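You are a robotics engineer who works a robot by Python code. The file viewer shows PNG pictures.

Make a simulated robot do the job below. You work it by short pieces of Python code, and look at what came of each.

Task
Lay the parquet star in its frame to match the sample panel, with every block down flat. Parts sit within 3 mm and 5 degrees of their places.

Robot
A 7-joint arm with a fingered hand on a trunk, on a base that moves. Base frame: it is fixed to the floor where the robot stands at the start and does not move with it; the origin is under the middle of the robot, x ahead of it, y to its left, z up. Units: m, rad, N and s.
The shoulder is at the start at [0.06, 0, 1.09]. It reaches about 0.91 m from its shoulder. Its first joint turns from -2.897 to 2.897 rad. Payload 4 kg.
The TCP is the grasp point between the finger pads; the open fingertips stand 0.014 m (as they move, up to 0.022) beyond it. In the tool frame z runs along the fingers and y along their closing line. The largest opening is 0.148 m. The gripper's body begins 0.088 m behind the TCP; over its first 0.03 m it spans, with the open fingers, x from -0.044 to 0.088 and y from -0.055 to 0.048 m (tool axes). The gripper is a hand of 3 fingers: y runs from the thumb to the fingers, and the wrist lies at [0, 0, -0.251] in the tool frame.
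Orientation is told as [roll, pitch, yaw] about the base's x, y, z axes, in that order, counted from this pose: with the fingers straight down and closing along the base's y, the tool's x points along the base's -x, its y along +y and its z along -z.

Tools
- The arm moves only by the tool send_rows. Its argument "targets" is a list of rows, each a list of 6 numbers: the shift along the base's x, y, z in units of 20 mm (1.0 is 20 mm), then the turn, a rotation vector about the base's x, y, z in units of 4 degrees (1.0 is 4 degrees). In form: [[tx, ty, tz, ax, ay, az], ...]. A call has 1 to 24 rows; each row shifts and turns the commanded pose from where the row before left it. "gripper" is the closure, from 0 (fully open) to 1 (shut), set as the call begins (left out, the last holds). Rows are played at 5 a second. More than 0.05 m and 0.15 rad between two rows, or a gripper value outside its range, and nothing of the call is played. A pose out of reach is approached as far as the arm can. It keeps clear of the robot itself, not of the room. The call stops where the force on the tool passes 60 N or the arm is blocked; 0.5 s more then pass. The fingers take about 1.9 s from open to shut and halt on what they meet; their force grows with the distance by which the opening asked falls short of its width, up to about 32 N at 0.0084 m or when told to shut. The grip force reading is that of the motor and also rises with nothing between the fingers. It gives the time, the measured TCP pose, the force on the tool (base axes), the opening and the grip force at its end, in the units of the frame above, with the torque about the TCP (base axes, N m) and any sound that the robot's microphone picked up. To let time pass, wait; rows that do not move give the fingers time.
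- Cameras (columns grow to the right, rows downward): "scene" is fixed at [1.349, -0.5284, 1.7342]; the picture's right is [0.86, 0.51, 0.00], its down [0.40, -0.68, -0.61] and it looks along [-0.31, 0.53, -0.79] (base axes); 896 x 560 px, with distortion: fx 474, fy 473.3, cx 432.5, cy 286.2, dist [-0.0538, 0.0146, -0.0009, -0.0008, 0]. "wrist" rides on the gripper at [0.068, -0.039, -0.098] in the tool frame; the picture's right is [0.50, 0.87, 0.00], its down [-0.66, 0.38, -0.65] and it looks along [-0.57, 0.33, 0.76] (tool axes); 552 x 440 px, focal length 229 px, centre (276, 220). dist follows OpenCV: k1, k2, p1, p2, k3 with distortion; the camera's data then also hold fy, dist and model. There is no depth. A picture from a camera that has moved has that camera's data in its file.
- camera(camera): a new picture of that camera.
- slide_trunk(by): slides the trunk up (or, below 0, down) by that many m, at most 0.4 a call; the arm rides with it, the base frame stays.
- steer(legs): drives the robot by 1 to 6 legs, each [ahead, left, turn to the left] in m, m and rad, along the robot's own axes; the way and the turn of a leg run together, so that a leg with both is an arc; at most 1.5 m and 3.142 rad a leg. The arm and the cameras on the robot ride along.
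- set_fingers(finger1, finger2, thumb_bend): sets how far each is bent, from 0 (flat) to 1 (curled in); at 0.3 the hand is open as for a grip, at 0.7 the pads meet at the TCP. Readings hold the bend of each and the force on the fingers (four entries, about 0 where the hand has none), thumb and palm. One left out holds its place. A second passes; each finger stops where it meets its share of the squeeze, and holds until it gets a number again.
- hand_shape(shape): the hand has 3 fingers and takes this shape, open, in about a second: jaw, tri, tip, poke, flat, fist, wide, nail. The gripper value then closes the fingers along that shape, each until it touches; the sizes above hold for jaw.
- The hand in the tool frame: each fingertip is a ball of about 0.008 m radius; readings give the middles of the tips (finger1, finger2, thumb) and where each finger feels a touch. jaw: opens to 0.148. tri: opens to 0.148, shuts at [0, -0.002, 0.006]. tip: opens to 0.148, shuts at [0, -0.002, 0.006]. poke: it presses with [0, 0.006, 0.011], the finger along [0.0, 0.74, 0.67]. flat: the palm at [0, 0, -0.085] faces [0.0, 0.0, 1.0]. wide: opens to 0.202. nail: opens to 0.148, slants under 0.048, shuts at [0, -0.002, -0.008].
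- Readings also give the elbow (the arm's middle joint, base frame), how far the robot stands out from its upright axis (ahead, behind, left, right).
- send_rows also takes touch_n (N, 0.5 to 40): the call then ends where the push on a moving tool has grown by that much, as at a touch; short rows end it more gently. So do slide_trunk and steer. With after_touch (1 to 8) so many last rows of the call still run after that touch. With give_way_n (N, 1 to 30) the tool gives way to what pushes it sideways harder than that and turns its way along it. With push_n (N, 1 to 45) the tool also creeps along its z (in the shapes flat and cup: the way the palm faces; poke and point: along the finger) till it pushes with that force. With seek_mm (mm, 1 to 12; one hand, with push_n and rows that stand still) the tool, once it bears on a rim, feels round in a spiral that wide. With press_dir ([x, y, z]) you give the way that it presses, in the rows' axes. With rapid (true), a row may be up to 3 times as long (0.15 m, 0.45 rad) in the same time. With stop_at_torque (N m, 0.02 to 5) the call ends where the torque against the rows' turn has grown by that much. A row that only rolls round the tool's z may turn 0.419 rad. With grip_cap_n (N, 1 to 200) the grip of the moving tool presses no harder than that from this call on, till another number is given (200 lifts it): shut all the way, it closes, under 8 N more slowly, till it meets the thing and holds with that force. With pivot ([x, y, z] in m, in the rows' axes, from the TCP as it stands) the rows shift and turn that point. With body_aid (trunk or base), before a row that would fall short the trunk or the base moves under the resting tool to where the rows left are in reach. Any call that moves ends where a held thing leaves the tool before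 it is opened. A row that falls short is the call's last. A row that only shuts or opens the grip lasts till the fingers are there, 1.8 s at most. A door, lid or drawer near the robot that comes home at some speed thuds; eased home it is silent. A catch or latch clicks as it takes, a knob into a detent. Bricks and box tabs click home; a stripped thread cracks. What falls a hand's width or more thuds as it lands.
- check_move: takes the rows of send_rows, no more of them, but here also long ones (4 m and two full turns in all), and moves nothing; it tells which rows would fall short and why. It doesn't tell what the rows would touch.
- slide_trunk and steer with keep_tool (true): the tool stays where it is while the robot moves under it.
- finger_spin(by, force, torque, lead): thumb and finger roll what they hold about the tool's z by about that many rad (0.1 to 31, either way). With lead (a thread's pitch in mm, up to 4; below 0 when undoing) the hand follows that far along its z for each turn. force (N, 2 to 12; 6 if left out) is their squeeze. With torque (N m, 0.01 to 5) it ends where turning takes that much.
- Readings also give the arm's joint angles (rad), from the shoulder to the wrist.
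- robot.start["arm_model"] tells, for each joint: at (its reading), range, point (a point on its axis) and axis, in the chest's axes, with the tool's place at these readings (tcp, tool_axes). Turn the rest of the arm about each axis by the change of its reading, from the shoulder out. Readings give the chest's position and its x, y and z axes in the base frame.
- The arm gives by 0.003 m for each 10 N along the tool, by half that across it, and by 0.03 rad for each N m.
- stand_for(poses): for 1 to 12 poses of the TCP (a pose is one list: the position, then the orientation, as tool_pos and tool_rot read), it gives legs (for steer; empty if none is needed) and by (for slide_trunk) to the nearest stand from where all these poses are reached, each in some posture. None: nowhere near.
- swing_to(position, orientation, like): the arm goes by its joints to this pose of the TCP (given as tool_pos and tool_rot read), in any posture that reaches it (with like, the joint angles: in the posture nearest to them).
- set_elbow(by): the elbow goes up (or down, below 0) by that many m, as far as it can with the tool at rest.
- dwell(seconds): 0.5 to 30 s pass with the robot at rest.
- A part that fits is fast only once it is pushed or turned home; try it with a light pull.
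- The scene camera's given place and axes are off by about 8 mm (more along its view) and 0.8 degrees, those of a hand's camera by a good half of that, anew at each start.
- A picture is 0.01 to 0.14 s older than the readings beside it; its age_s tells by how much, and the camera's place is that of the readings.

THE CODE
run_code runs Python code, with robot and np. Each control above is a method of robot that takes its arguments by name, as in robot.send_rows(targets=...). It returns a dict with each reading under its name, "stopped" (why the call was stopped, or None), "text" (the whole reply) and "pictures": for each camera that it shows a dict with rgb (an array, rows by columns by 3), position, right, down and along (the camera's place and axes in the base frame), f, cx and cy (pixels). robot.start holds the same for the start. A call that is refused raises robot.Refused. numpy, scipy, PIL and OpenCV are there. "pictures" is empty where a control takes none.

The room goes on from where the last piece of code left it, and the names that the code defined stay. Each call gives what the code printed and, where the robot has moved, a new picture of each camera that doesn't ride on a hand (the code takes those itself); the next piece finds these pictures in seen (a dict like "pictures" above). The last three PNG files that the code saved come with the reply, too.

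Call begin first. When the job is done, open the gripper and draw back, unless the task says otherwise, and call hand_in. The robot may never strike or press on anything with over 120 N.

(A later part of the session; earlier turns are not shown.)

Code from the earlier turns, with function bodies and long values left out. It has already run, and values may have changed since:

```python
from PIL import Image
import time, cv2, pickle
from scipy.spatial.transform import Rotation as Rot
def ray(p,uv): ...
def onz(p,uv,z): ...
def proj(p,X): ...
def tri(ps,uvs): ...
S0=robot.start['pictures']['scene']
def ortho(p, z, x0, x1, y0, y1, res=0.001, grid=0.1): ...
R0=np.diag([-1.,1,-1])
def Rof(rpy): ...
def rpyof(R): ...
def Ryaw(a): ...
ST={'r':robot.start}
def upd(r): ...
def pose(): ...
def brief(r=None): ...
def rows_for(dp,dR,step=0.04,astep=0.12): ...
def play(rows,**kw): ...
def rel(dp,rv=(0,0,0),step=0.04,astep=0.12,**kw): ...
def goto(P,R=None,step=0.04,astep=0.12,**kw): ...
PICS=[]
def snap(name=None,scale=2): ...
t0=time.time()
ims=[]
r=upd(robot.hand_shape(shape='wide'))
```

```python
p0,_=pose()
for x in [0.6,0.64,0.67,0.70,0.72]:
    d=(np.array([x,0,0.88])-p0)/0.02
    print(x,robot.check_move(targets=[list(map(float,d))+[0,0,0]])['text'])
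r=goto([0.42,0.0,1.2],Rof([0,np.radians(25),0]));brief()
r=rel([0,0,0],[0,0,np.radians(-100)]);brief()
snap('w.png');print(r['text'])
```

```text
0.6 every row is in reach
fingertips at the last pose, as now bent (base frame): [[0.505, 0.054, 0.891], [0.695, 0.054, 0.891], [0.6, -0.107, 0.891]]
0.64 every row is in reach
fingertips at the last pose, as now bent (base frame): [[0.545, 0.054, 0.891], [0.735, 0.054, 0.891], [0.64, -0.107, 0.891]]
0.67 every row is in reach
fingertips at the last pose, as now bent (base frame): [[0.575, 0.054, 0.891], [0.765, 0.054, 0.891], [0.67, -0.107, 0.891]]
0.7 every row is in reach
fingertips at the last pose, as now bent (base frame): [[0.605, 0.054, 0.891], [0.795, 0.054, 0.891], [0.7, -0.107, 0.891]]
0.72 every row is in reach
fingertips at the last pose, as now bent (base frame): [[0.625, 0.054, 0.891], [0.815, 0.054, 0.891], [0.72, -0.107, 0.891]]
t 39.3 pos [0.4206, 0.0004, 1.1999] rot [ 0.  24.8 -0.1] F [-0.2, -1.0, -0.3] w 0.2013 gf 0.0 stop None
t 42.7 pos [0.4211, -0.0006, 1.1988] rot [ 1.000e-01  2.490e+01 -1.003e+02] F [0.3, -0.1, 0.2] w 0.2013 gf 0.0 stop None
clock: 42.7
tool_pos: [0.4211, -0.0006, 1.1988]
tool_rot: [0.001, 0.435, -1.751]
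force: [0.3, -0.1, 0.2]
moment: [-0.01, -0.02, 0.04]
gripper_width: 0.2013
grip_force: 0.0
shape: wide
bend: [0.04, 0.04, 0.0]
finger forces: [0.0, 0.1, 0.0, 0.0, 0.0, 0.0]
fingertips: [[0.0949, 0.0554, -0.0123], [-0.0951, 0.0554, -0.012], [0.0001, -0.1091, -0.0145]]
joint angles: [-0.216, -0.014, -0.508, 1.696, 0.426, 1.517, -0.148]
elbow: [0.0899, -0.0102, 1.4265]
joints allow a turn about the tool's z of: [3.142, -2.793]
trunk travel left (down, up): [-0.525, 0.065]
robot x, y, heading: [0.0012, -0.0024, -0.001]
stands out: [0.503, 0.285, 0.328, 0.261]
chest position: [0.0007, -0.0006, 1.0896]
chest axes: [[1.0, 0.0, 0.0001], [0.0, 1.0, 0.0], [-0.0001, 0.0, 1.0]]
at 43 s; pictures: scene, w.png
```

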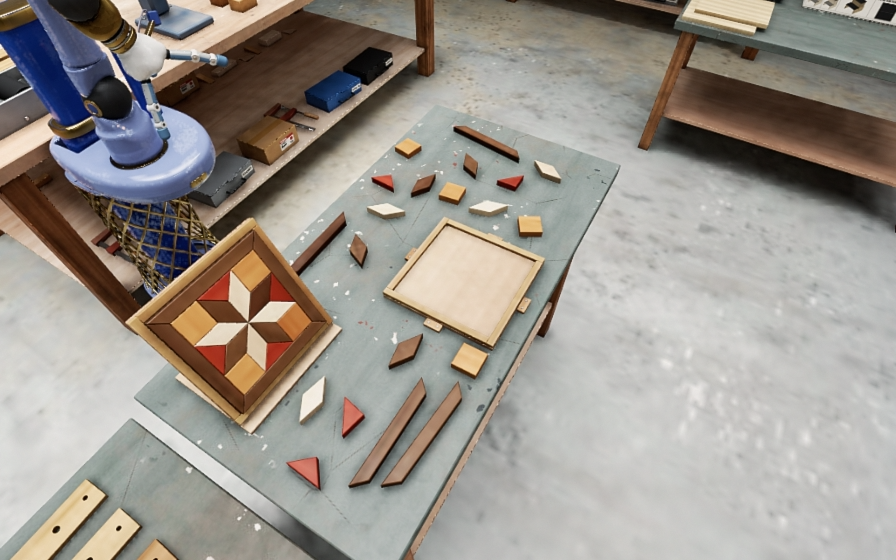

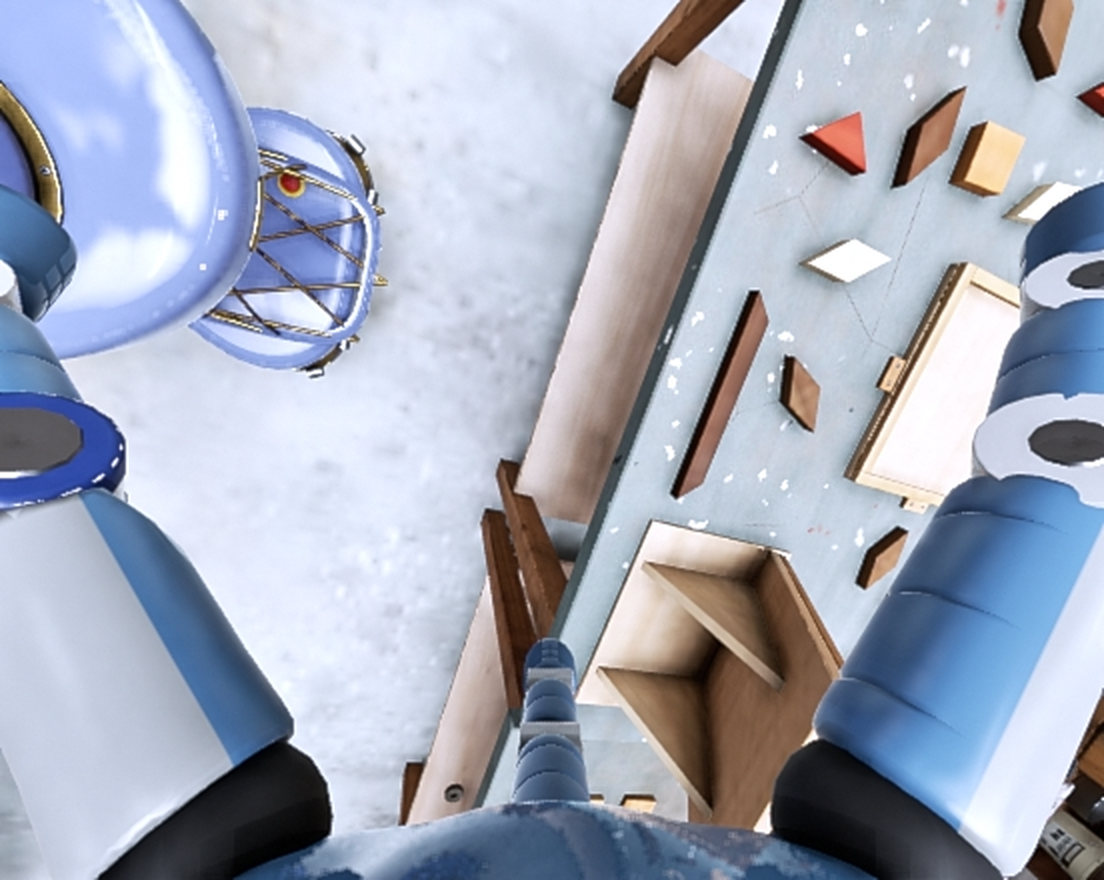

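```python
p=PICS[-1]
print('base front',onz(p,[(190,125)],0.1),onz(p,[(190,125)],0.25),'chest',onz(p,[(128,100)],0.85),'shelf',onz(p,[(290,140)],0.2),'edge',onz(p,[(340,160)],0.865))
r=goto([0.42,0.0,1.2],Ryaw(0));brief()
r=upd(robot.steer(legs=[[0.0,0.25,0.0],[0.27,0,0]]));print(r['text'])
snap('w.png')
```

```text
base front [[0.21991909 0.0536572  0.1       ]] [[0.2404743  0.05044766 0.25      ]] chest [[0.22193246 0.04496354 0.85      ]] shelf [[0.67782657 0.12830263 0.2       ]] edge [[0.62009698 0.06368919 0.865     ]]
t 46.2 pos [0.4194, 0.0005, 1.2002] rot [0.  0.5 0.5] F [0.4, 0.8, 0.4] w 0.2013 gf 0.1 stop None
clock: 50.3
tool_pos: [0.688, 0.2448, 1.2009]
tool_rot: [0.0, 0.007, 0.014]
force: [0.1, 0.0, 1.0]
moment: [0.01, -0.01, 0.01]
gripper_width: 0.2013
grip_force: 0.1
shape: wide
bend: [0.04, 0.04, 0.0]
finger forces: [0.0, 0.1, 0.0, 0.1, 0.0, 0.0]
fingertips: [[0.0949, 0.0554, -0.0123], [-0.0951, 0.0554, -0.012], [0.0001, -0.1091, -0.0145]]
joint angles: [-0.318, -0.002, -0.318, 1.606, 0.0, 1.545, -1.576]
elbow: [0.3654, 0.2429, 1.4269]
trunk travel left (down, up): [-0.525, 0.065]
robot x, y, heading: [0.267, 0.2415, 0.007]
stands out: [0.528, 0.318, 0.328, 0.297]
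chest position: [0.2697, 0.2419, 1.0893]
chest axes: [[1.0, 0.0069, 0.0], [-0.0069, 1.0, -0.0001], [0.0, 0.0001, 1.0]]
at 50 s; pictures: scene, w.png
```

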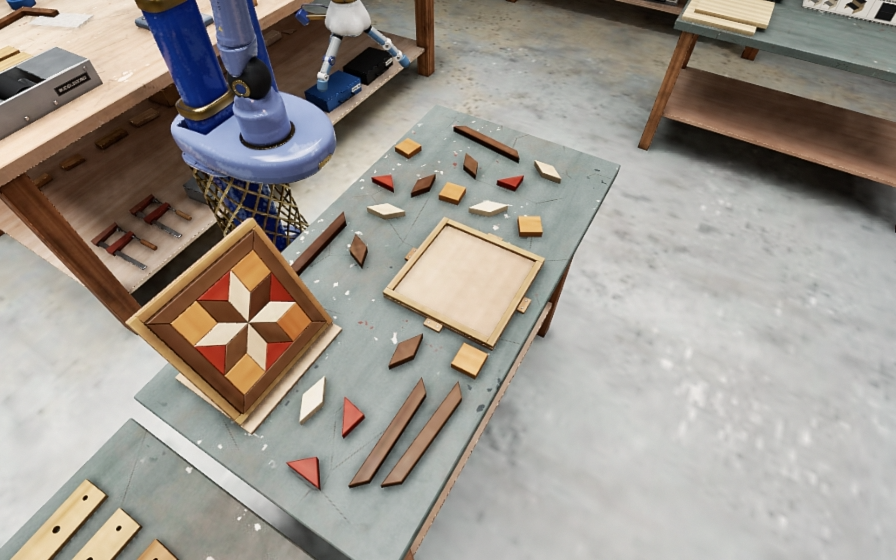

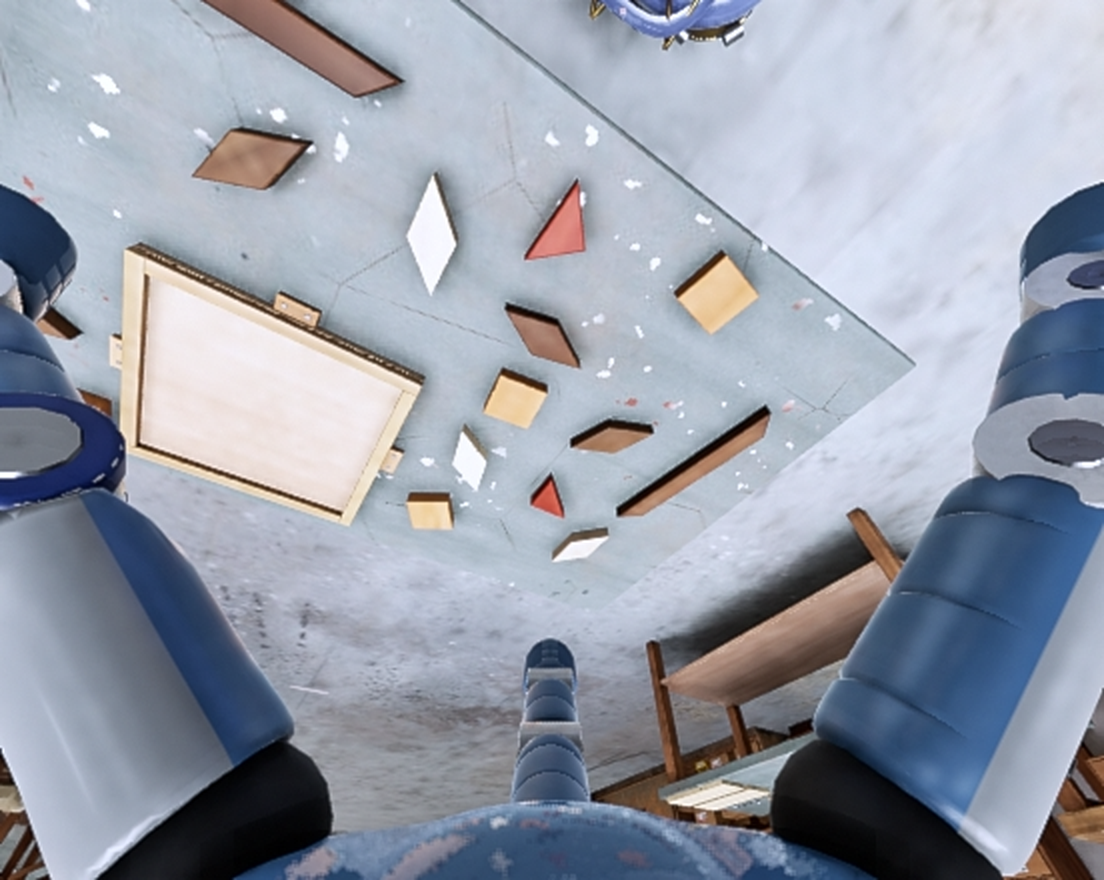

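```python
def yawof(R=None):
    R=pose()[1] if R is None else R
    return rpyof(R)[2]
def wrap(a): return (a+np.pi)%(2*np.pi)-np.pi
def heading(): return ST['r']['robot x, y, heading'][2]
def go(P,yaw=None,step=0.04,astep=0.14,**kw):
    # fingers straight down; yaw is taken inside the wrist's range
    p0,Rc=pose(); y0=yawof(Rc)
    if yaw is None: yaw=y0
    bx,by,h=ST['r']['robot x, y, heading']
    az0=np.arctan2(p0[1]-by,p0[0]-bx); az1=az0+wrap(np.arctan2(P[1]-by,P[0]-bx)-az0)
    c0=az0-np.pi/2; c1=az1-np.pi/2
    y0u=c0+wrap(y0-c0); y1u=c1+wrap(yaw-c1)
    dy=y1u-y0u; dp=np.asarray(P,float)-p0
    n=max(1,int(np.ceil(max(np.linalg.norm(dp)/step,abs(dy)/astep)-1e-9)))
    lev=Rot.from_matrix(Ryaw(y0)@Rc.T).as_rotvec()
    rows=[list(map(float,np.r_[dp/n/0.02,0,0,dy/n/np.radians(4)])) for i in range(n)]
    if np.linalg.norm(lev)>0.02:
        rows=rows_for(np.zeros(3),lev)+rows
    else:
        v=(Rot.from_rotvec([0,0,dy/n])*Rot.from_rotvec(lev)).as_rotvec()/np.radians(4)
        rows[0]=rows[0][:3]+list(map(float,v))
    return play(rows,**kw)
CAL=[]
for yw,z in [(60,1.03),(60,0.94),(0,0.94),(0,1.03),(-60,1.03),(-60,0.94),(-120,0.94),(-120,1.03),(-180,1.03),(-180,0.94),(-225,0.94),(-225,1.0)]:
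    r=go([0.76,0.33,z],np.radians(yw)); brief(); print('   ',r['joint angles'])
    if r['stopped']:break
    CAL.append(snap())
Image.fromarray(np.vstack([np.hstack([c['rgb'] for c in CAL[i:i+3]]) for i in (0,3,6,9)])).save('m.png')
for p in CAL:
    R=Rof(p['r']['tool_rot']);print(np.round(R.T@(p['position']-p['r']['tool_pos']),4),np.round(R.T@p['along'],4),np.round(R.T@p['right'],4))
```

```text
t 52.5 pos [0.7598, 0.3297, 1.0305] rot [ 0.1  0.1 60.1] F [0.8, -0.5, 0.0] w 0.2013 gf 0.0 stop None
    [-0.321, 0.307, -0.152, 1.751, 0.052, 1.089, -2.461]
t 53.7 pos [0.758, 0.3304, 0.9396] rot [ 0.1  0.1 59.9] F [-0.1, 0.1, -0.5] w 0.2013 gf 0.1 stop None
    [-0.295, 0.435, -0.124, 1.873, 0.07, 0.84, -2.475]
t 55.7 pos [0.7628, 0.3314, 0.9396] rot [-0.2 -0.1 -0.2] F [-0.4, 0.5, -0.2] w 0.2013 gf 0.0 stop None
    [-0.487, 0.466, -0.365, 1.862, 0.211, 0.852, -1.545]
t 56.8 pos [0.7592, 0.3303, 1.0293] rot [-0.2 -0.1  0.1] F [-0.1, -0.3, 0.0] w 0.2013 gf 0.1 stop None
    [-0.534, 0.326, -0.415, 1.756, 0.145, 1.089, -1.496]
t 58.8 pos [0.7606, 0.3293, 1.0314] rot [  0.2   0.1 -60.3] F [-0.2, -1.1, 0.1] w 0.2013 gf 0.0 stop None
    [-0.682, 0.358, -0.613, 1.751, 0.23, 1.103, -0.518]
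t 59.9 pos [0.7595, 0.3305, 0.9385] rot [  0.    0.1 -59.6] F [-0.5, 0.6, -0.3] w 0.2013 gf 0.0 stop None
    [-0.618, 0.487, -0.534, 1.871, 0.321, 0.869, -0.6]
t 61.9 pos [0.7606, 0.3298, 0.9396] rot [-1.000e-01 -1.000e-01 -1.203e+02] F [0.3, -0.8, -0.8] w 0.2013 gf 0.0 stop None
    [-0.798, 0.56, -0.782, 1.864, 0.49, 0.922, 0.321]
t 63.0 pos [0.7599, 0.3301, 1.0316] rot [   0.2    0.2 -119.6] F [-0.3, 0.5, -0.2] w 0.2013 gf 0.0 stop None
    [-0.887, 0.424, -0.888, 1.754, 0.361, 1.133, 0.41]
t 64.9 pos [0.76, 0.328, 1.0298] rot [ -0.2  -0.4 179.9] F [-0.7, -0.3, 0.1] w 0.2013 gf 0.2 stop None
    [-1.016, 0.538, -1.115, 1.744, 0.52, 1.199, 1.333]
t 66.0 pos [0.7601, 0.331, 0.9392] rot [  0.2   0.  179.9] F [-0.2, 0.3, -0.1] w 0.2013 gf 0.1 stop None
    [-0.953, 0.661, -1.004, 1.871, 0.667, 0.99, 1.23]
t 67.6 pos [0.7604, 0.3314, 0.9405] rot [0.000e+00 1.000e-01 1.348e+02] F [0.0, -0.5, 0.3] w 0.2013 gf 0.1 stop None
    [-1.035, 0.766, -1.166, 1.873, 0.81, 1.075, 1.904]
t 68.5 pos [0.7606, 0.3288, 0.9991] rot [-1.00e-01  1.00e-01  1.35e+02] F [-0.4, 0.2, -0.2] w 0.2013 gf 0.1 stop None
    [-1.082, 0.684, -1.255, 1.801, 0.705, 1.19, 1.97]
[ 0.0675 -0.0387 -0.098 ] [-0.5666  0.3253  0.757 ] [4.984e-01 8.670e-01 4.000e-04]
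[ 0.0666 -0.0394 -0.0984] [-0.5651  0.3289  0.7566] [ 5.023e-01  8.647e-01 -8.000e-04]
[ 0.0679 -0.0393 -0.0978] [-0.565   0.3288  0.7567] [ 5.022e-01  8.647e-01 -7.000e-04]
[ 0.0677 -0.0405 -0.0986] [-0.5652  0.3273  0.7572] [ 0.4993  0.8664 -0.0019]
[ 0.0675 -0.0383 -0.0972] [-0.5653  0.3276  0.7571] [ 5.007e-01  8.657e-01 -6.000e-04]
[ 0.0671 -0.0389 -0.0982] [-0.5645  0.3268  0.758 ] [ 0.4997  0.8661 -0.0013]
[ 0.0688 -0.0376 -0.0995] [-0.5664  0.3259  0.7569] [4.995e-01 8.663e-01 8.000e-04]
[ 0.0691 -0.0383 -0.0976] [-0.5669  0.3265  0.7563] [ 4.991e-01  8.666e-01 -1.000e-04]
[ 0.0698 -0.0407 -0.0978] [-0.5648  0.3276  0.7575] [ 5.011e-01  8.654e-01 -7.000e-04]
[ 0.0677 -0.0407 -0.0988] [-0.5664  0.3264  0.7567] [0.5006 0.8657 0.0011]
[ 0.0698 -0.0378 -0.0982] [-0.5661  0.3275  0.7565] [5.010e-01 8.655e-01 3.000e-04]
[ 0.0684 -0.0397 -0.0988] [-0.5648  0.3275  0.7575] [ 0.4998  0.8662 -0.0018]
at 68 s; pictures: scene, m.png
```

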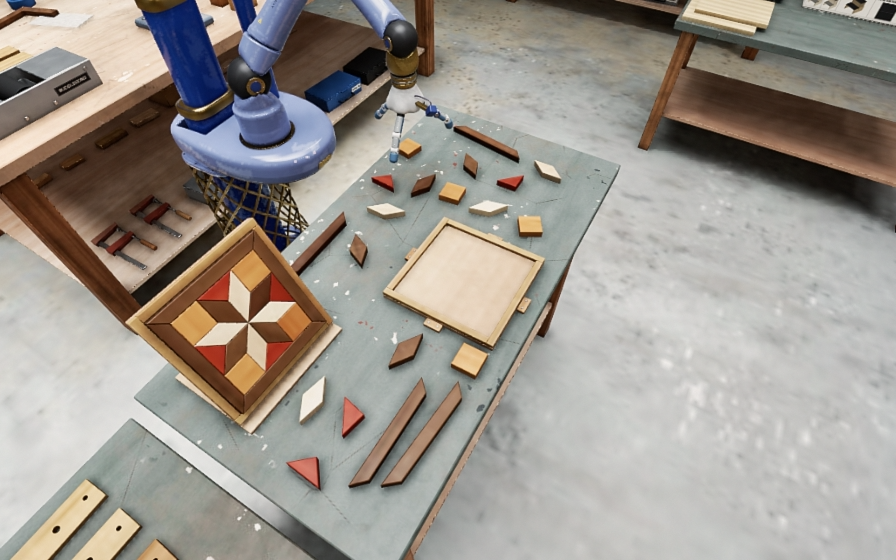

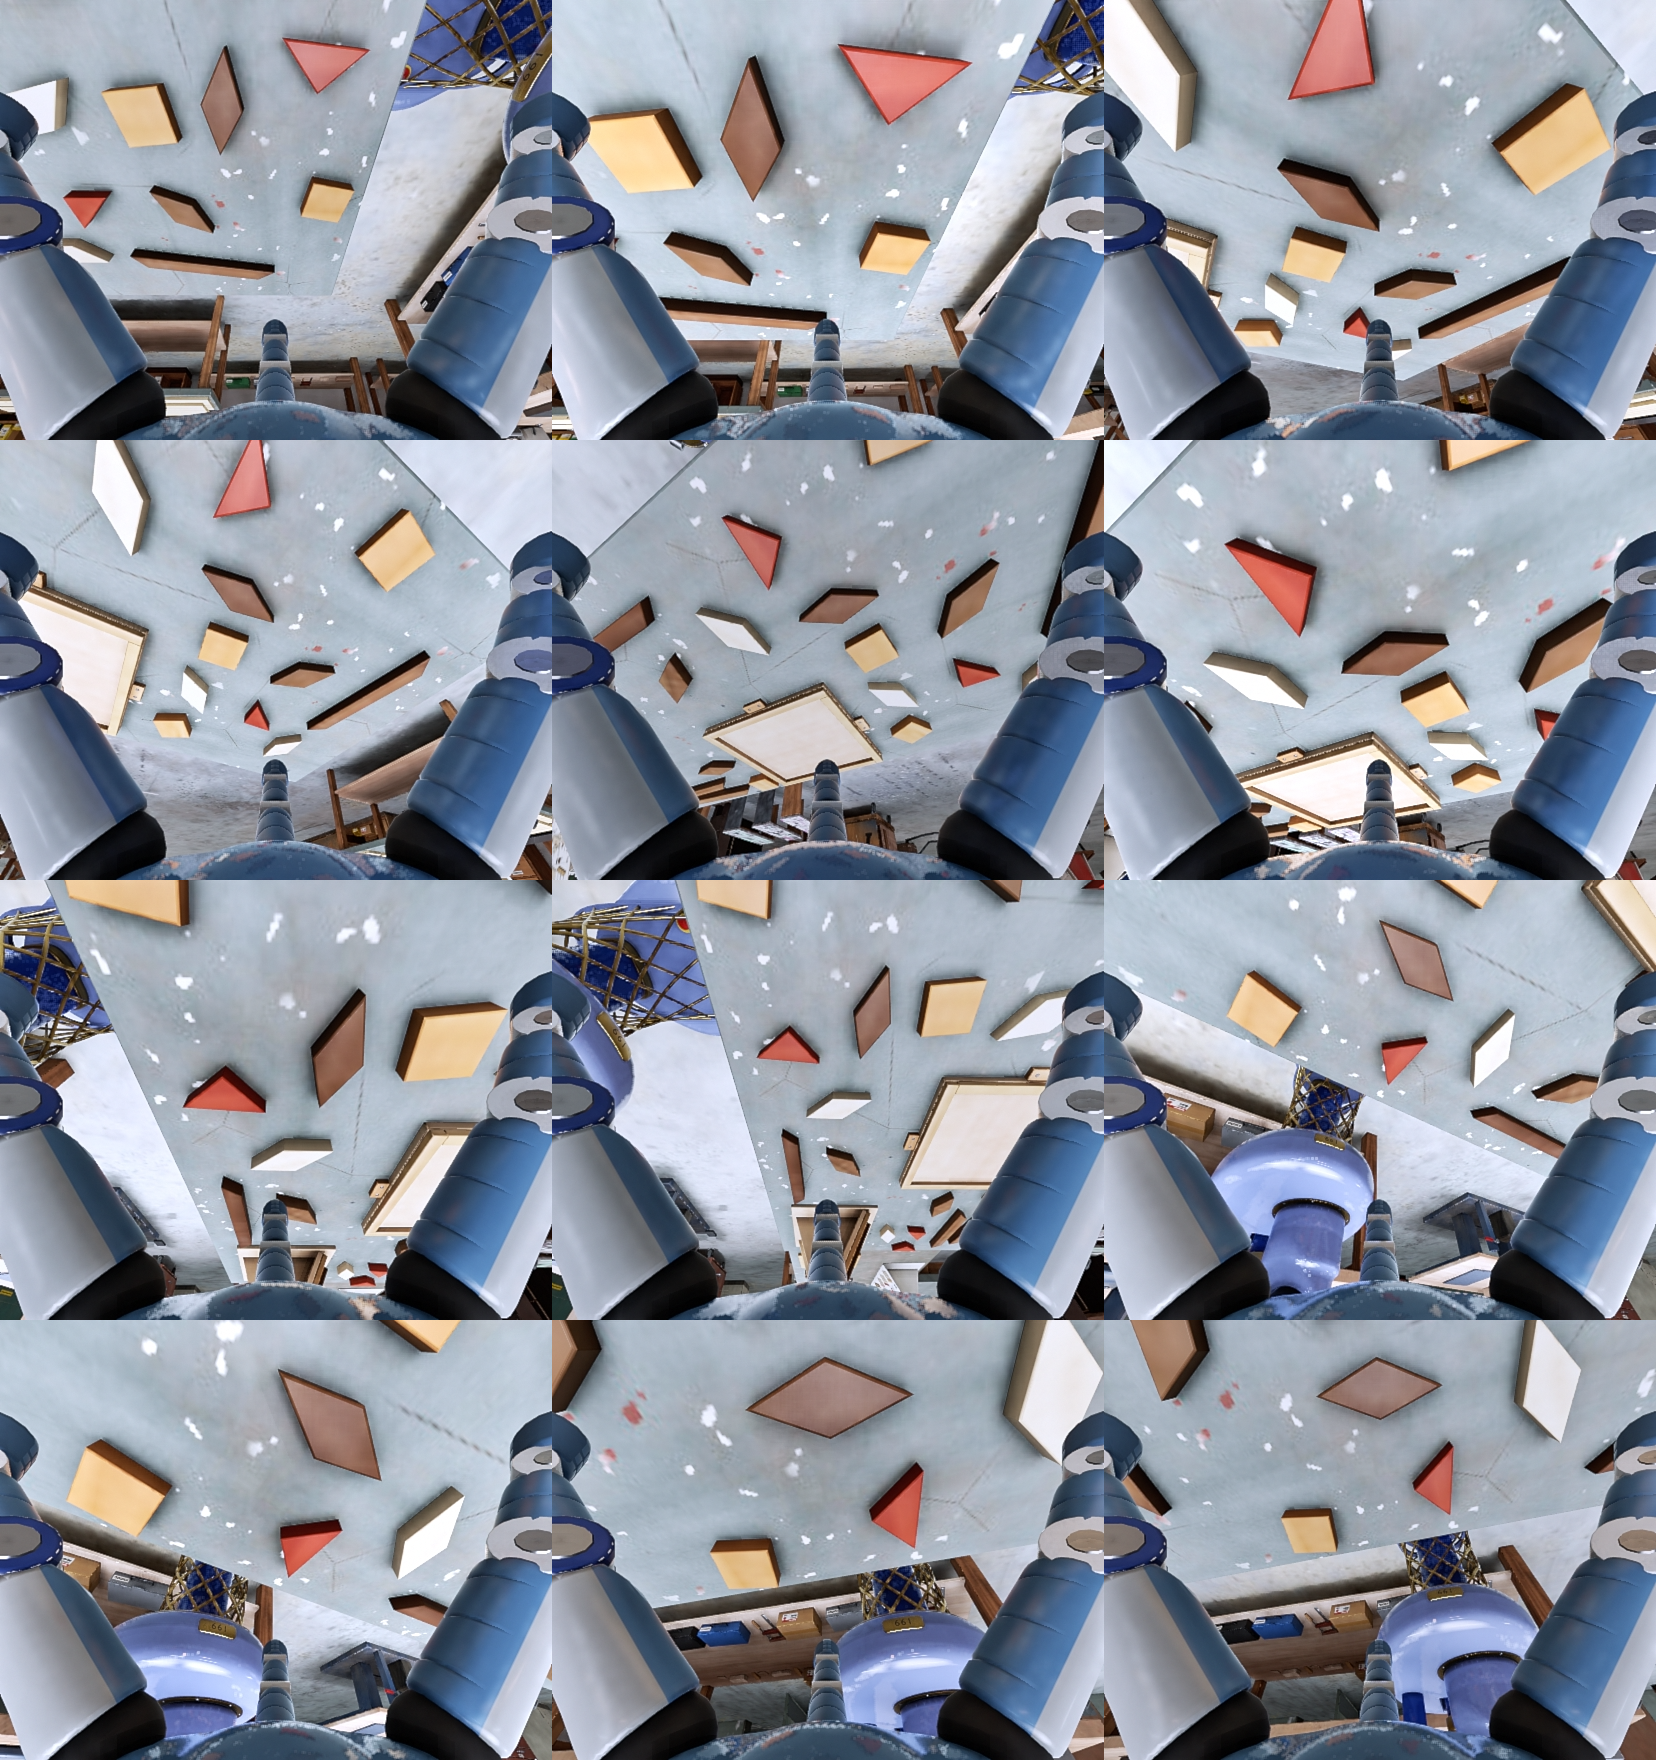

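```python
ims=[np.array(ortho(c,0.865,0.62,0.92,0.18,0.50,0.0008,0.05)) for c in CAL]
Image.fromarray(np.vstack([np.hstack(ims[i:i+4]) for i in (0,4,8)])).save('m.png')
```

```text
at 68 s; pictures: m.png
```

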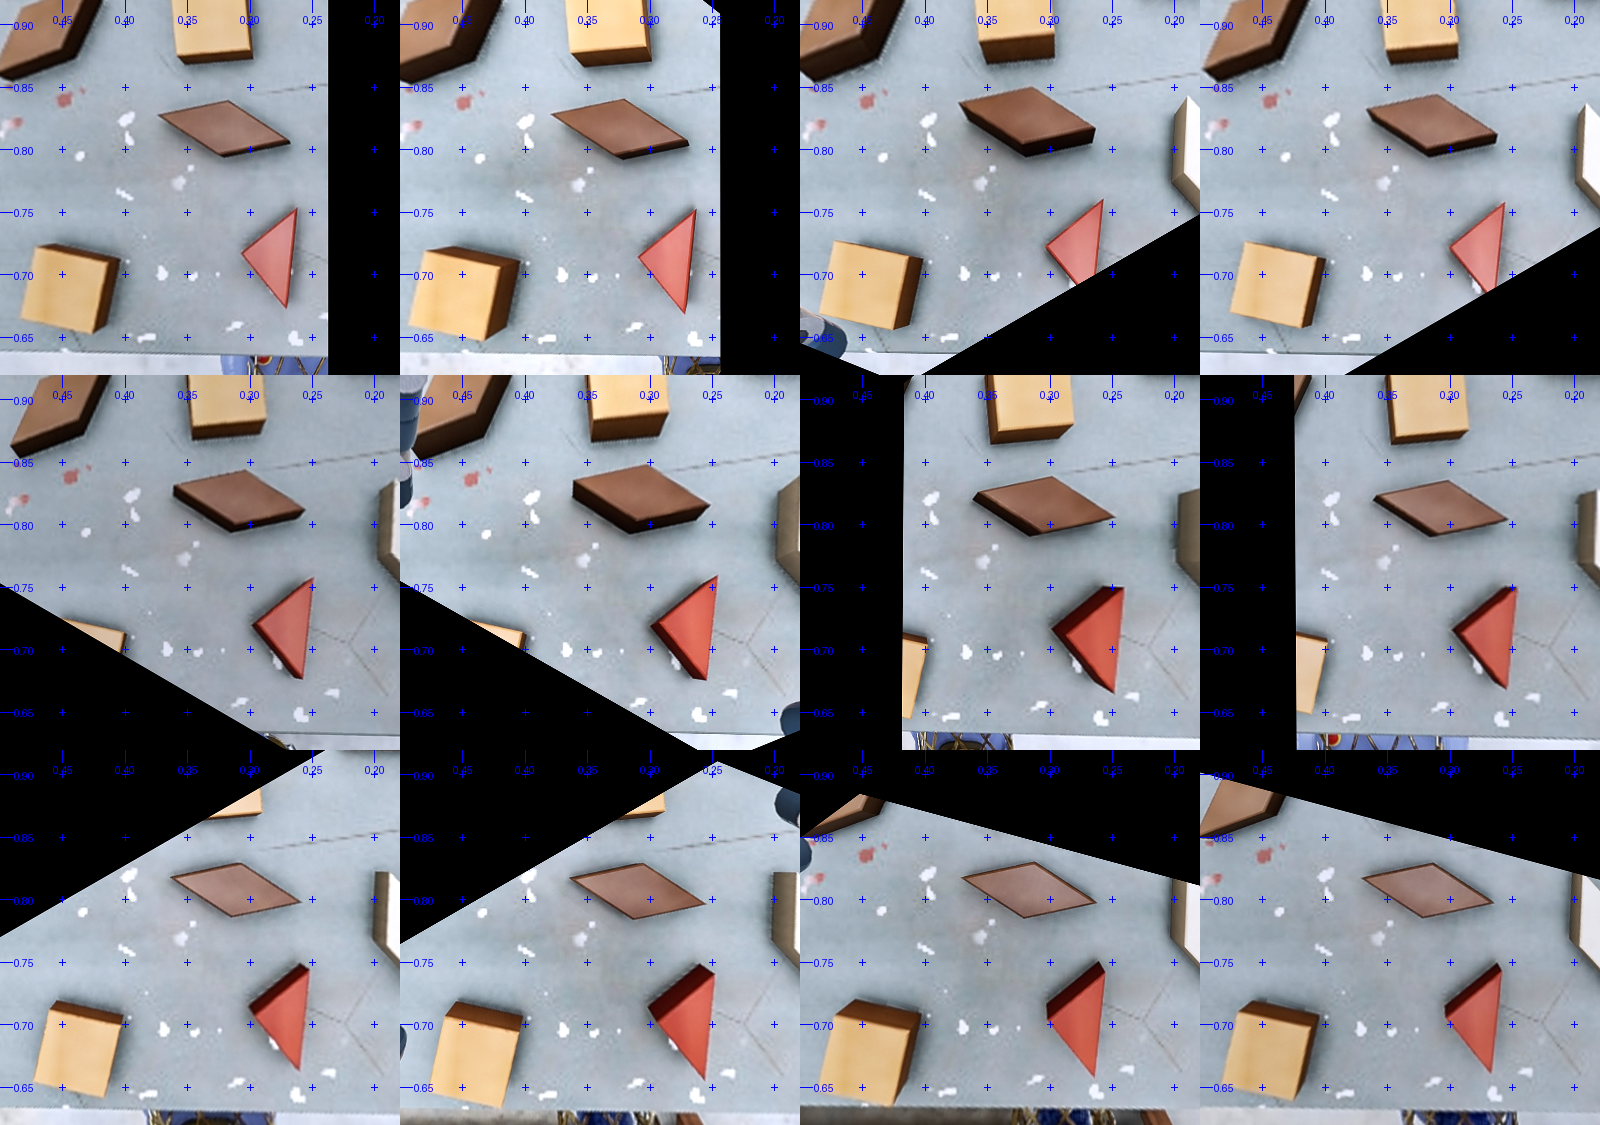

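```python
from scipy import ndimage as ndi
from scipy.optimize import least_squares
CN=np.array([0.068,-0.0393,-0.0982])
al=np.array([-0.5655,0.3265,0.757]);al/=np.linalg.norm(al);ri=np.array([0.5,0.8660254,0]);dn=np.cross(al,ri);dn/=np.linalg.norm(dn);ri=np.cross(dn,al)
CR=np.stack([ri,dn,al],1)   # nominal camera axes in tool frame
CALP={'dp':np.zeros(3),'dr':np.zeros(3),'f':228.9,'cx':275.5,'cy':219.5,'k1':0.0}
def toolpose_cam(p):
    Rc=np.stack([p['right'],p['down'],p['along']],1);U,_,Vt=np.linalg.svd(Rc);Rc=U@Vt
    R=Rc@CR.T; return p['position']-R@CN,R
def toolpose_read(p): return np.array(p['r']['tool_pos']),Rof(p['r']['tool_rot'])
def mkcam(P,R,c=None,rgb=None):
    c=c or CALP
    Rc=R@Rot.from_rotvec(c['dr']).as_matrix()@CR
    return {'position':P+R@(CN+c['dp']),'right':Rc[:,0],'down':Rc[:,1],'along':Rc[:,2],'f':c['f'],'cx':c['cx'],'cy':c['cy'],'dist':np.array([c['k1'],0,0,0,0]),'rgb':rgb}
def blobs(c,z,box,res=0.0005):
    x0,x1,y0,y1=box
    im=np.array(ortho(c,z,x0,x1,y0,y1,res,0)).astype(np.float32)
    g=im.min(2); valid=ndi.binary_erosion(im.max(2)>0,iterations=14)
    bg=cv2.medianBlur(g.astype(np.uint8),61).astype(np.float32)
    d=g-bg
    lab,n=ndi.label(d>22); out=[]
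    for i,sl in enumerate(ndi.find_objects(lab)):
        m=lab==i+1; a=m.sum()*res*res*1e6
        if a<8 or a>260 or not valid[m].all(): continue
        ring=ndi.binary_dilation(m,iterations=9)&~ndi.binary_dilation(m,iterations=4)
        if g[ring].std()>9 or g[ring].mean()<110 or np.abs(im[ring][:,0]-im[ring][:,2]).mean()>35: continue
        md=ndi.binary_dilation(m,iterations=2); w=np.clip(d-0.3*d[m].max(),0,None)*md
        r_,c_=ndi.center_of_mass(w)
        out.append([x1-(r_+.5)*res,y1-(c_+.5)*res,a])
    return np.array(out).reshape(-1,3)
box=(0.645,0.98,0.10,0.62)
def getobs(CAL,z,tol):
    cams=[mkcam(*toolpose_cam(p),rgb=p['rgb']) for p in CAL]
    B=[blobs(c,z,box) for c in cams]
    pts=[];obs=[]
    for i,(c,b) in enumerate(zip(cams,B)):
        b=b[np.linalg.norm(b[:,:2]-c['position'][:2],axis=1)<1.3*(c['position'][2]-z)]
        for q in b:
            j=None
            if pts:
                D=np.linalg.norm(np.array([np.mean(t,0)[:2] for t in pts])-q[:2],axis=1); j=D.argmin()
                if D[j]>tol or not 0.5<q[2]/np.mean(pts[j],0)[2]<2: j=None
            if j is None: pts.append([]); j=len(pts)-1
            pts[j].append(q); obs.append((i,j,proj(c,[q[0],q[1],z])[0]))
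    keep=[j for j in range(len(pts)) if len(pts[j])>=3]
    obs=[(i,keep.index(j),uv) for i,j,uv in obs if j in keep]
    return np.array([np.mean(pts[j],0)[:2] for j in keep]),obs
def BA(CAL,pts,obs,z0,src,sp=0.0007,sr=0.0015,freek=False):
    n=len(CAL);I=np.array([o[0] for o in obs]);J=np.array([o[1] for o in obs]);UV=np.array([o[2] for o in obs])
    TP=[src(p) for p in CAL]
    def unpack(x): return dict(dp=x[:3],dr=x[3:6],f=228.9+x[7],cx=275.5,cy=219.5,k1=x[8]),x[6],x[9:9+6*n].reshape(n,6),x[9+6*n:].reshape(-1,2)
    def f(x):
        c,z,e,P=unpack(x);res=np.zeros_like(UV)
        for i in range(n):
            cam=mkcam(TP[i][0]+e[i,:3],Rot.from_rotvec(e[i,3:]).as_matrix()@TP[i][1],c);m=I==i
            res[m]=proj(cam,np.c_[P[J[m]],np.full(m.sum(),z)])-UV[m]
        return np.r_[res.ravel()/0.25,(e[:,:3]/sp).ravel(),(e[:,3:]/sr).ravel(),x[:3]/0.005,x[3:6]/0.01,x[7]/(3 if freek else 0.01),x[8]/(0.02 if freek else 1e-4)]
    x0=np.r_[np.zeros(6),z0,0,0,np.zeros(6*n),pts.ravel()]
    s=least_squares(f,x0,loss='soft_l1',f_scale=2,x_scale='jac')
    c,z,e,P=unpack(s.x); sd=np.sqrt(np.diag(np.linalg.inv(s.jac.T@s.jac)))[:9]
    print('cost',round(s.cost,1),'n',len(obs),'px med',np.median(np.abs(s.fun[:2*len(obs)]))*0.25,'dp',np.round(c['dp']*1e3,2),'dr',np.round(np.degrees(c['dr']),2),'z',round(z,4),'f',round(c['f'],2),'k1',round(c['k1'],4));print('  sd',np.round(sd*1e3,2),'e rms',np.round(e.std(0)*1e3,2))
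    return c,z,e,P
pts,obs=getobs(CAL,0.865,0.008)
c,zt,e,P=BA(CAL,pts,obs,0.865,toolpose_cam);CALP.update(c)
pts,obs=getobs(CAL,zt,0.004)
c,zt,e,P=BA(CAL,pts,obs,zt,toolpose_cam);CALP.update(c)
_=BA(CAL,pts,obs,zt,toolpose_read)
_=BA(CAL,pts,obs,zt,toolpose_cam,freek=True)
```

```text
cost 13.0 n 135 px med 0.027646258294723225 dp [ 1.51 -1.18  0.28] dr [-0.09  0.47 -0.02] z 0.8617 f 228.9 k1 -0.0
  sd [ 0.62  0.78  4.99  0.97  1.17  9.86  5.12 10.    0.1 ] e rms [0.41 0.59 0.29 0.31 0.29 0.73]
cost 13.2 n 133 px med 0.02885004564946314 dp [ 1.5  -1.18  0.28] dr [-0.09  0.47 -0.02] z 0.8617 f 228.9 k1 -0.0
  sd [ 0.63  0.78  4.99  0.97  1.19  9.86  5.12 10.    0.1 ] e rms [0.42 0.59 0.29 0.3  0.29 0.72]
cost 19.4 n 133 px med 0.026784190654637996 dp [ 2.12 -1.31  0.02] dr [-0.13  0.46 -0.03] z 0.8603 f 228.9 k1 -0.0
  sd [ 0.65  0.79  4.99  0.98  1.2   9.86  5.13 10.    0.1 ] e rms [0.48 0.84 0.46 0.49 0.31 0.73]
cost 13.0 n 133 px med 0.029200050419717627 dp [ 1.64 -1.27  0.28] dr [-0.09  0.47 -0.02] z 0.8616 f 229.28 k1 0.0002
  sd [6.7000e-01 7.9000e-01 4.9900e+00 1.0400e+00 1.2700e+00 9.8600e+00
 5.1200e+00 6.9121e+02 1.5700e+00] e rms [0.41 0.58 0.29 0.3  0.28 0.73]
at 68 s; pictures: none, as the robot has not moved
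```

```python
for P,yw,tilt in [([0.70,0.22,1.0],-120,None),([0.84,0.42,1.0],-120,None),([0.70,0.48,1.0],-90,None),([0.74,0.36,1.0],-60,(0,25)),([0.80,0.36,1.0],-60,(0,-20)),([0.76,0.36,1.0],-60,(22,0)),([0.76,0.36,1.0],-60,(-22,0)),([0.68,0.25,0.98],0,None),([0.70,0.40,0.96],-30,None)]:
    if tilt is None: r=go(P,np.radians(yw))
    else: r=goto(P,Rot.from_rotvec(np.radians([tilt[0],tilt[1],0])).as_matrix()@Ryaw(np.radians(yw)))
    if r['stopped']:break
    CAL.append(snap())
pts,obs=getobs(CAL,zt,0.004)
c,zt,e,P=BA(CAL,pts,obs,zt,toolpose_cam);CALP.update(c)
_=BA(CAL,pts,obs,zt,toolpose_read)
print(np.round(e*1e3,2))
r=go([0.78,0.42,0.96],np.radians(-60))
r=upd(robot.hand_shape(shape='tri'));r=rel([0,0,0],gripper=0.6);brief();print(r['fingertips'])
r=go([0.78,0.42,0.895]);brief()
r=rel([0,0,-0.03],step=0.002,touch_n=2.0);print(r['text'])
pt=snap('w.png')
r=rel([0,0,0.03])
```

```text
cost 25.1 n 224 px med 0.025673014236005542 dp [ 1.44 -1.36  0.04] dr [-0.06  0.48 -0.29] z 0.8615 f 228.9 k1 -0.0
  sd [ 0.36  0.33  1.    0.78  0.9   2.31  1.06 10.    0.1 ] e rms [0.43 0.55 0.35 0.4  0.38 0.79]
cost 33.0 n 224 px med 0.027346744075003926 dp [ 1.81 -1.4   1.07] dr [-0.09  0.48 -0.3 ] z 0.8595 f 228.9 k1 -0.0
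  sd [ 0.36  0.34  0.97  0.78  0.91  2.39  1.05 10.    0.1 ] e rms [0.56 0.69 0.45 0.48 0.33 0.86]
[[-0.56  0.37  0.26  0.32  0.38  0.83]
 [ 0.41 -0.92  0.18 -0.32  0.09 -0.75]
 [-0.17 -0.81  0.04 -0.23  0.16 -1.21]
 [ 0.56  1.23  0.62  1.15 -0.57  0.37]
 [-0.58 -0.26  0.13  0.06  0.32  1.47]
 [-0.25  0.12  0.7  -0.19  0.19  1.16]
 [-0.36  0.1  -0.43 -0.16  0.18  0.15]
 [-0.32 -0.11 -0.02 -0.06  0.22 -0.23]
 [-0.51  0.25  0.31  0.15  0.49  0.51]
 [ 0.72 -0.45 -0.34 -0.34 -0.1  -0.45]
 [-0.21  0.53  0.12 -0.29  0.23 -0.3 ]
 [ 0.3  -0.39 -0.04 -0.1  -0.23  0.99]
 [ 0.3   1.19 -0.3   0.58 -0.24 -0.17]
 [ 0.14 -0.27  0.31 -0.46  0.2  -1.82]
 [-0.61 -0.2   0.08  0.3   0.17 -0.49]
 [ 0.06  0.23 -0.29  0.15 -0.03  0.56]
 [ 0.67 -0.35  0.3  -0.28 -0.33  0.18]
 [ 0.45 -0.54 -0.15 -0.28 -0.16  0.72]
 [ 0.47 -0.12 -0.32  0.39 -0.85 -0.54]
 [-0.12  0.08 -0.41 -0.24  0.33 -0.31]
 [-0.34  0.69 -0.74 -0.73  1.01 -0.44]]
t 92.0 pos [0.78, 0.4207, 0.9607] rot [  0.1   0.3 -59.8] F [-0.4, -0.1, 0.7] w 0.0582 gf 0.1 stop None
[[0.0316, 0.0186, 0.0055], [-0.0319, 0.019, 0.0063], [-0.0003, -0.0383, 0.0057]]
t 92.9 pos [0.7788, 0.4184, 0.8943] rot [  0.   -0.2 -59.9] F [-0.3, 0.1, 0.6] w 0.0585 gf 0.0 stop None
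STOP: stopped in row 12: the force on the tool changed by as much as was asked; the commanded pose now lies on the row's line, as far along as the tool got
clock: 95.7
tool_pos: [0.7817, 0.4178, 0.8755]
tool_rot: [0.002, -0.003, -1.045]
force: [0.3, -0.1, 0.9]
moment: [0.01, -0.04, -0.03]
gripper_width: 0.0592
grip_force: 0.0
shape: tri
bend: [0.54, 0.54, 0.54]
finger forces: [0.5, 0.6, 0.1, 0.0, 0.1, 0.1]
fingertips: [[0.0317, 0.0195, 0.0055], [-0.0319, 0.019, 0.0063], [-0.0003, -0.0383, 0.0057]]
touch: [[0.0328, 0.0176, 0.0151], [-0.033, 0.0178, 0.0151], -]
joint angles: [-0.712, 0.709, -0.473, 1.723, 0.417, 0.812, -0.475]
elbow: [0.5219, 0.391, 1.3261]
joints allow a turn about the tool's z of: [4.014, -3.665]
trunk travel left (down, up): [-0.525, 0.065]
robot x, y, heading: [0.2667, 0.2415, 0.007]
stands out: [0.58, 0.318, 0.328, 0.297]
chest position: [0.2681, 0.2431, 1.0895]
chest axes: [[1.0, 0.0069, 0.0], [-0.0069, 1.0, -0.0001], [0.0, 0.0001, 1.0]]
stopped in row 12: the force on the tool changed by as much as was asked; the commanded pose now lies on the row's line, as far along as the tool got
at 97 s; pictures: scene, w.png
```

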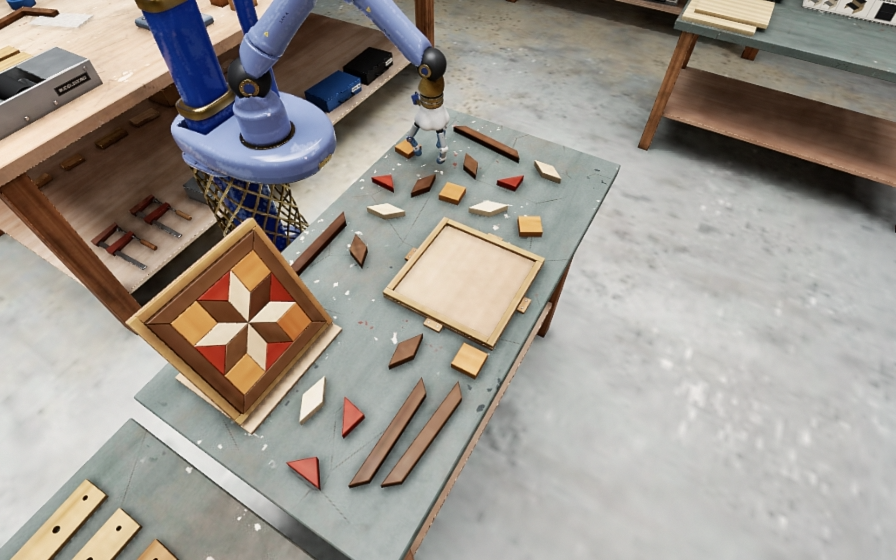

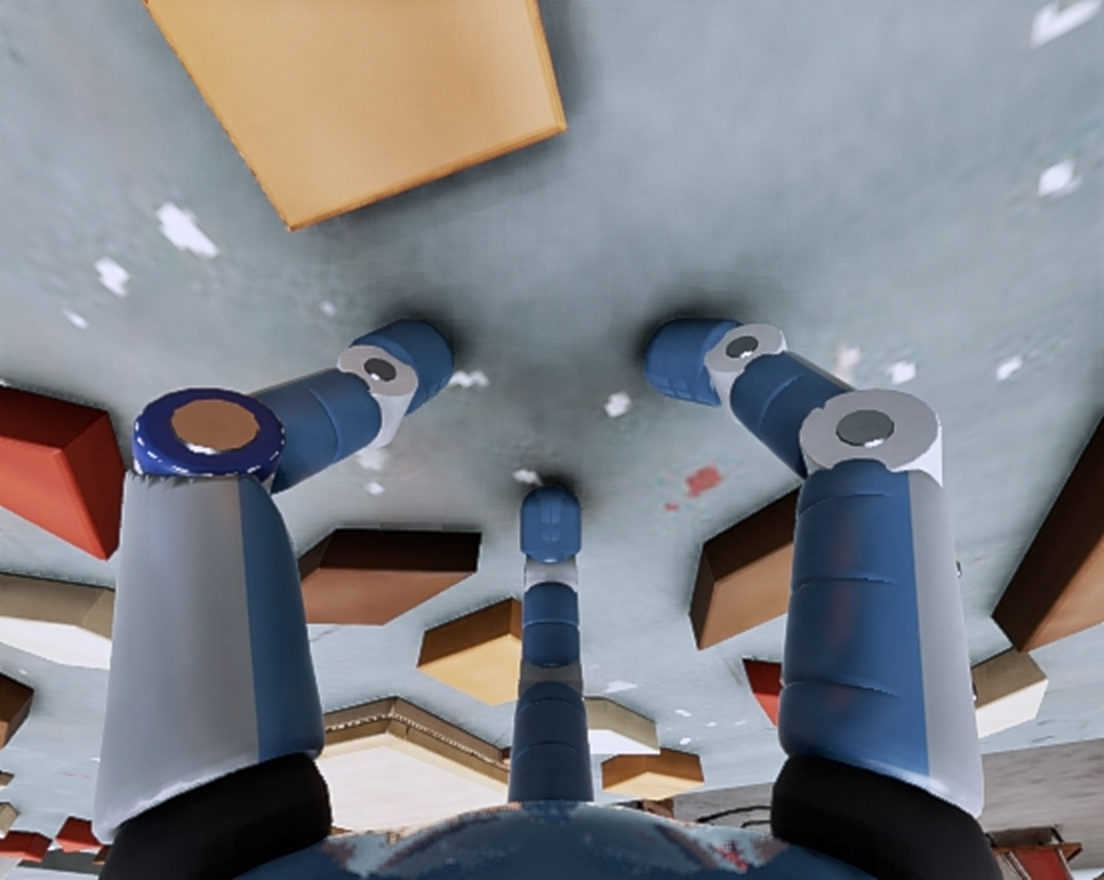

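```python
ZT=0.8605
CALP.update(dp=np.array([1.6,-1.4,0.5])*1e-3,dr=np.radians([-0.075,0.48,-0.29]))
def toolpose(p):
    P1,R1=toolpose_cam(p);P2,R2=toolpose_read(p)
    w=0.4
    return P1*(1-w)+P2*w, Rot.from_rotvec(w*Rot.from_matrix(R2@R1.T).as_rotvec()).as_matrix()@R1
def cam(p): return mkcam(*toolpose(p),rgb=p['rgb'])
r=rel([0,0,0.03]);r=upd(robot.hand_shape(shape='wide'))
CL=[]
for P,yw in [([0.70,0.45,0.91],-60),([0.73,0.28,0.91],-60),([0.80,0.31,0.91],-90),([0.91,0.18,0.92],-60)]:
    r=go(P,np.radians(yw));CL.append(snap())
Image.fromarray(np.vstack([np.hstack([c['rgb'] for c in CL[i:i+2]]) for i in (0,2)])).resize((1656,1320),Image.LANCZOS).save('m.png')
```

```text
at 103 s; pictures: scene, m.png
```

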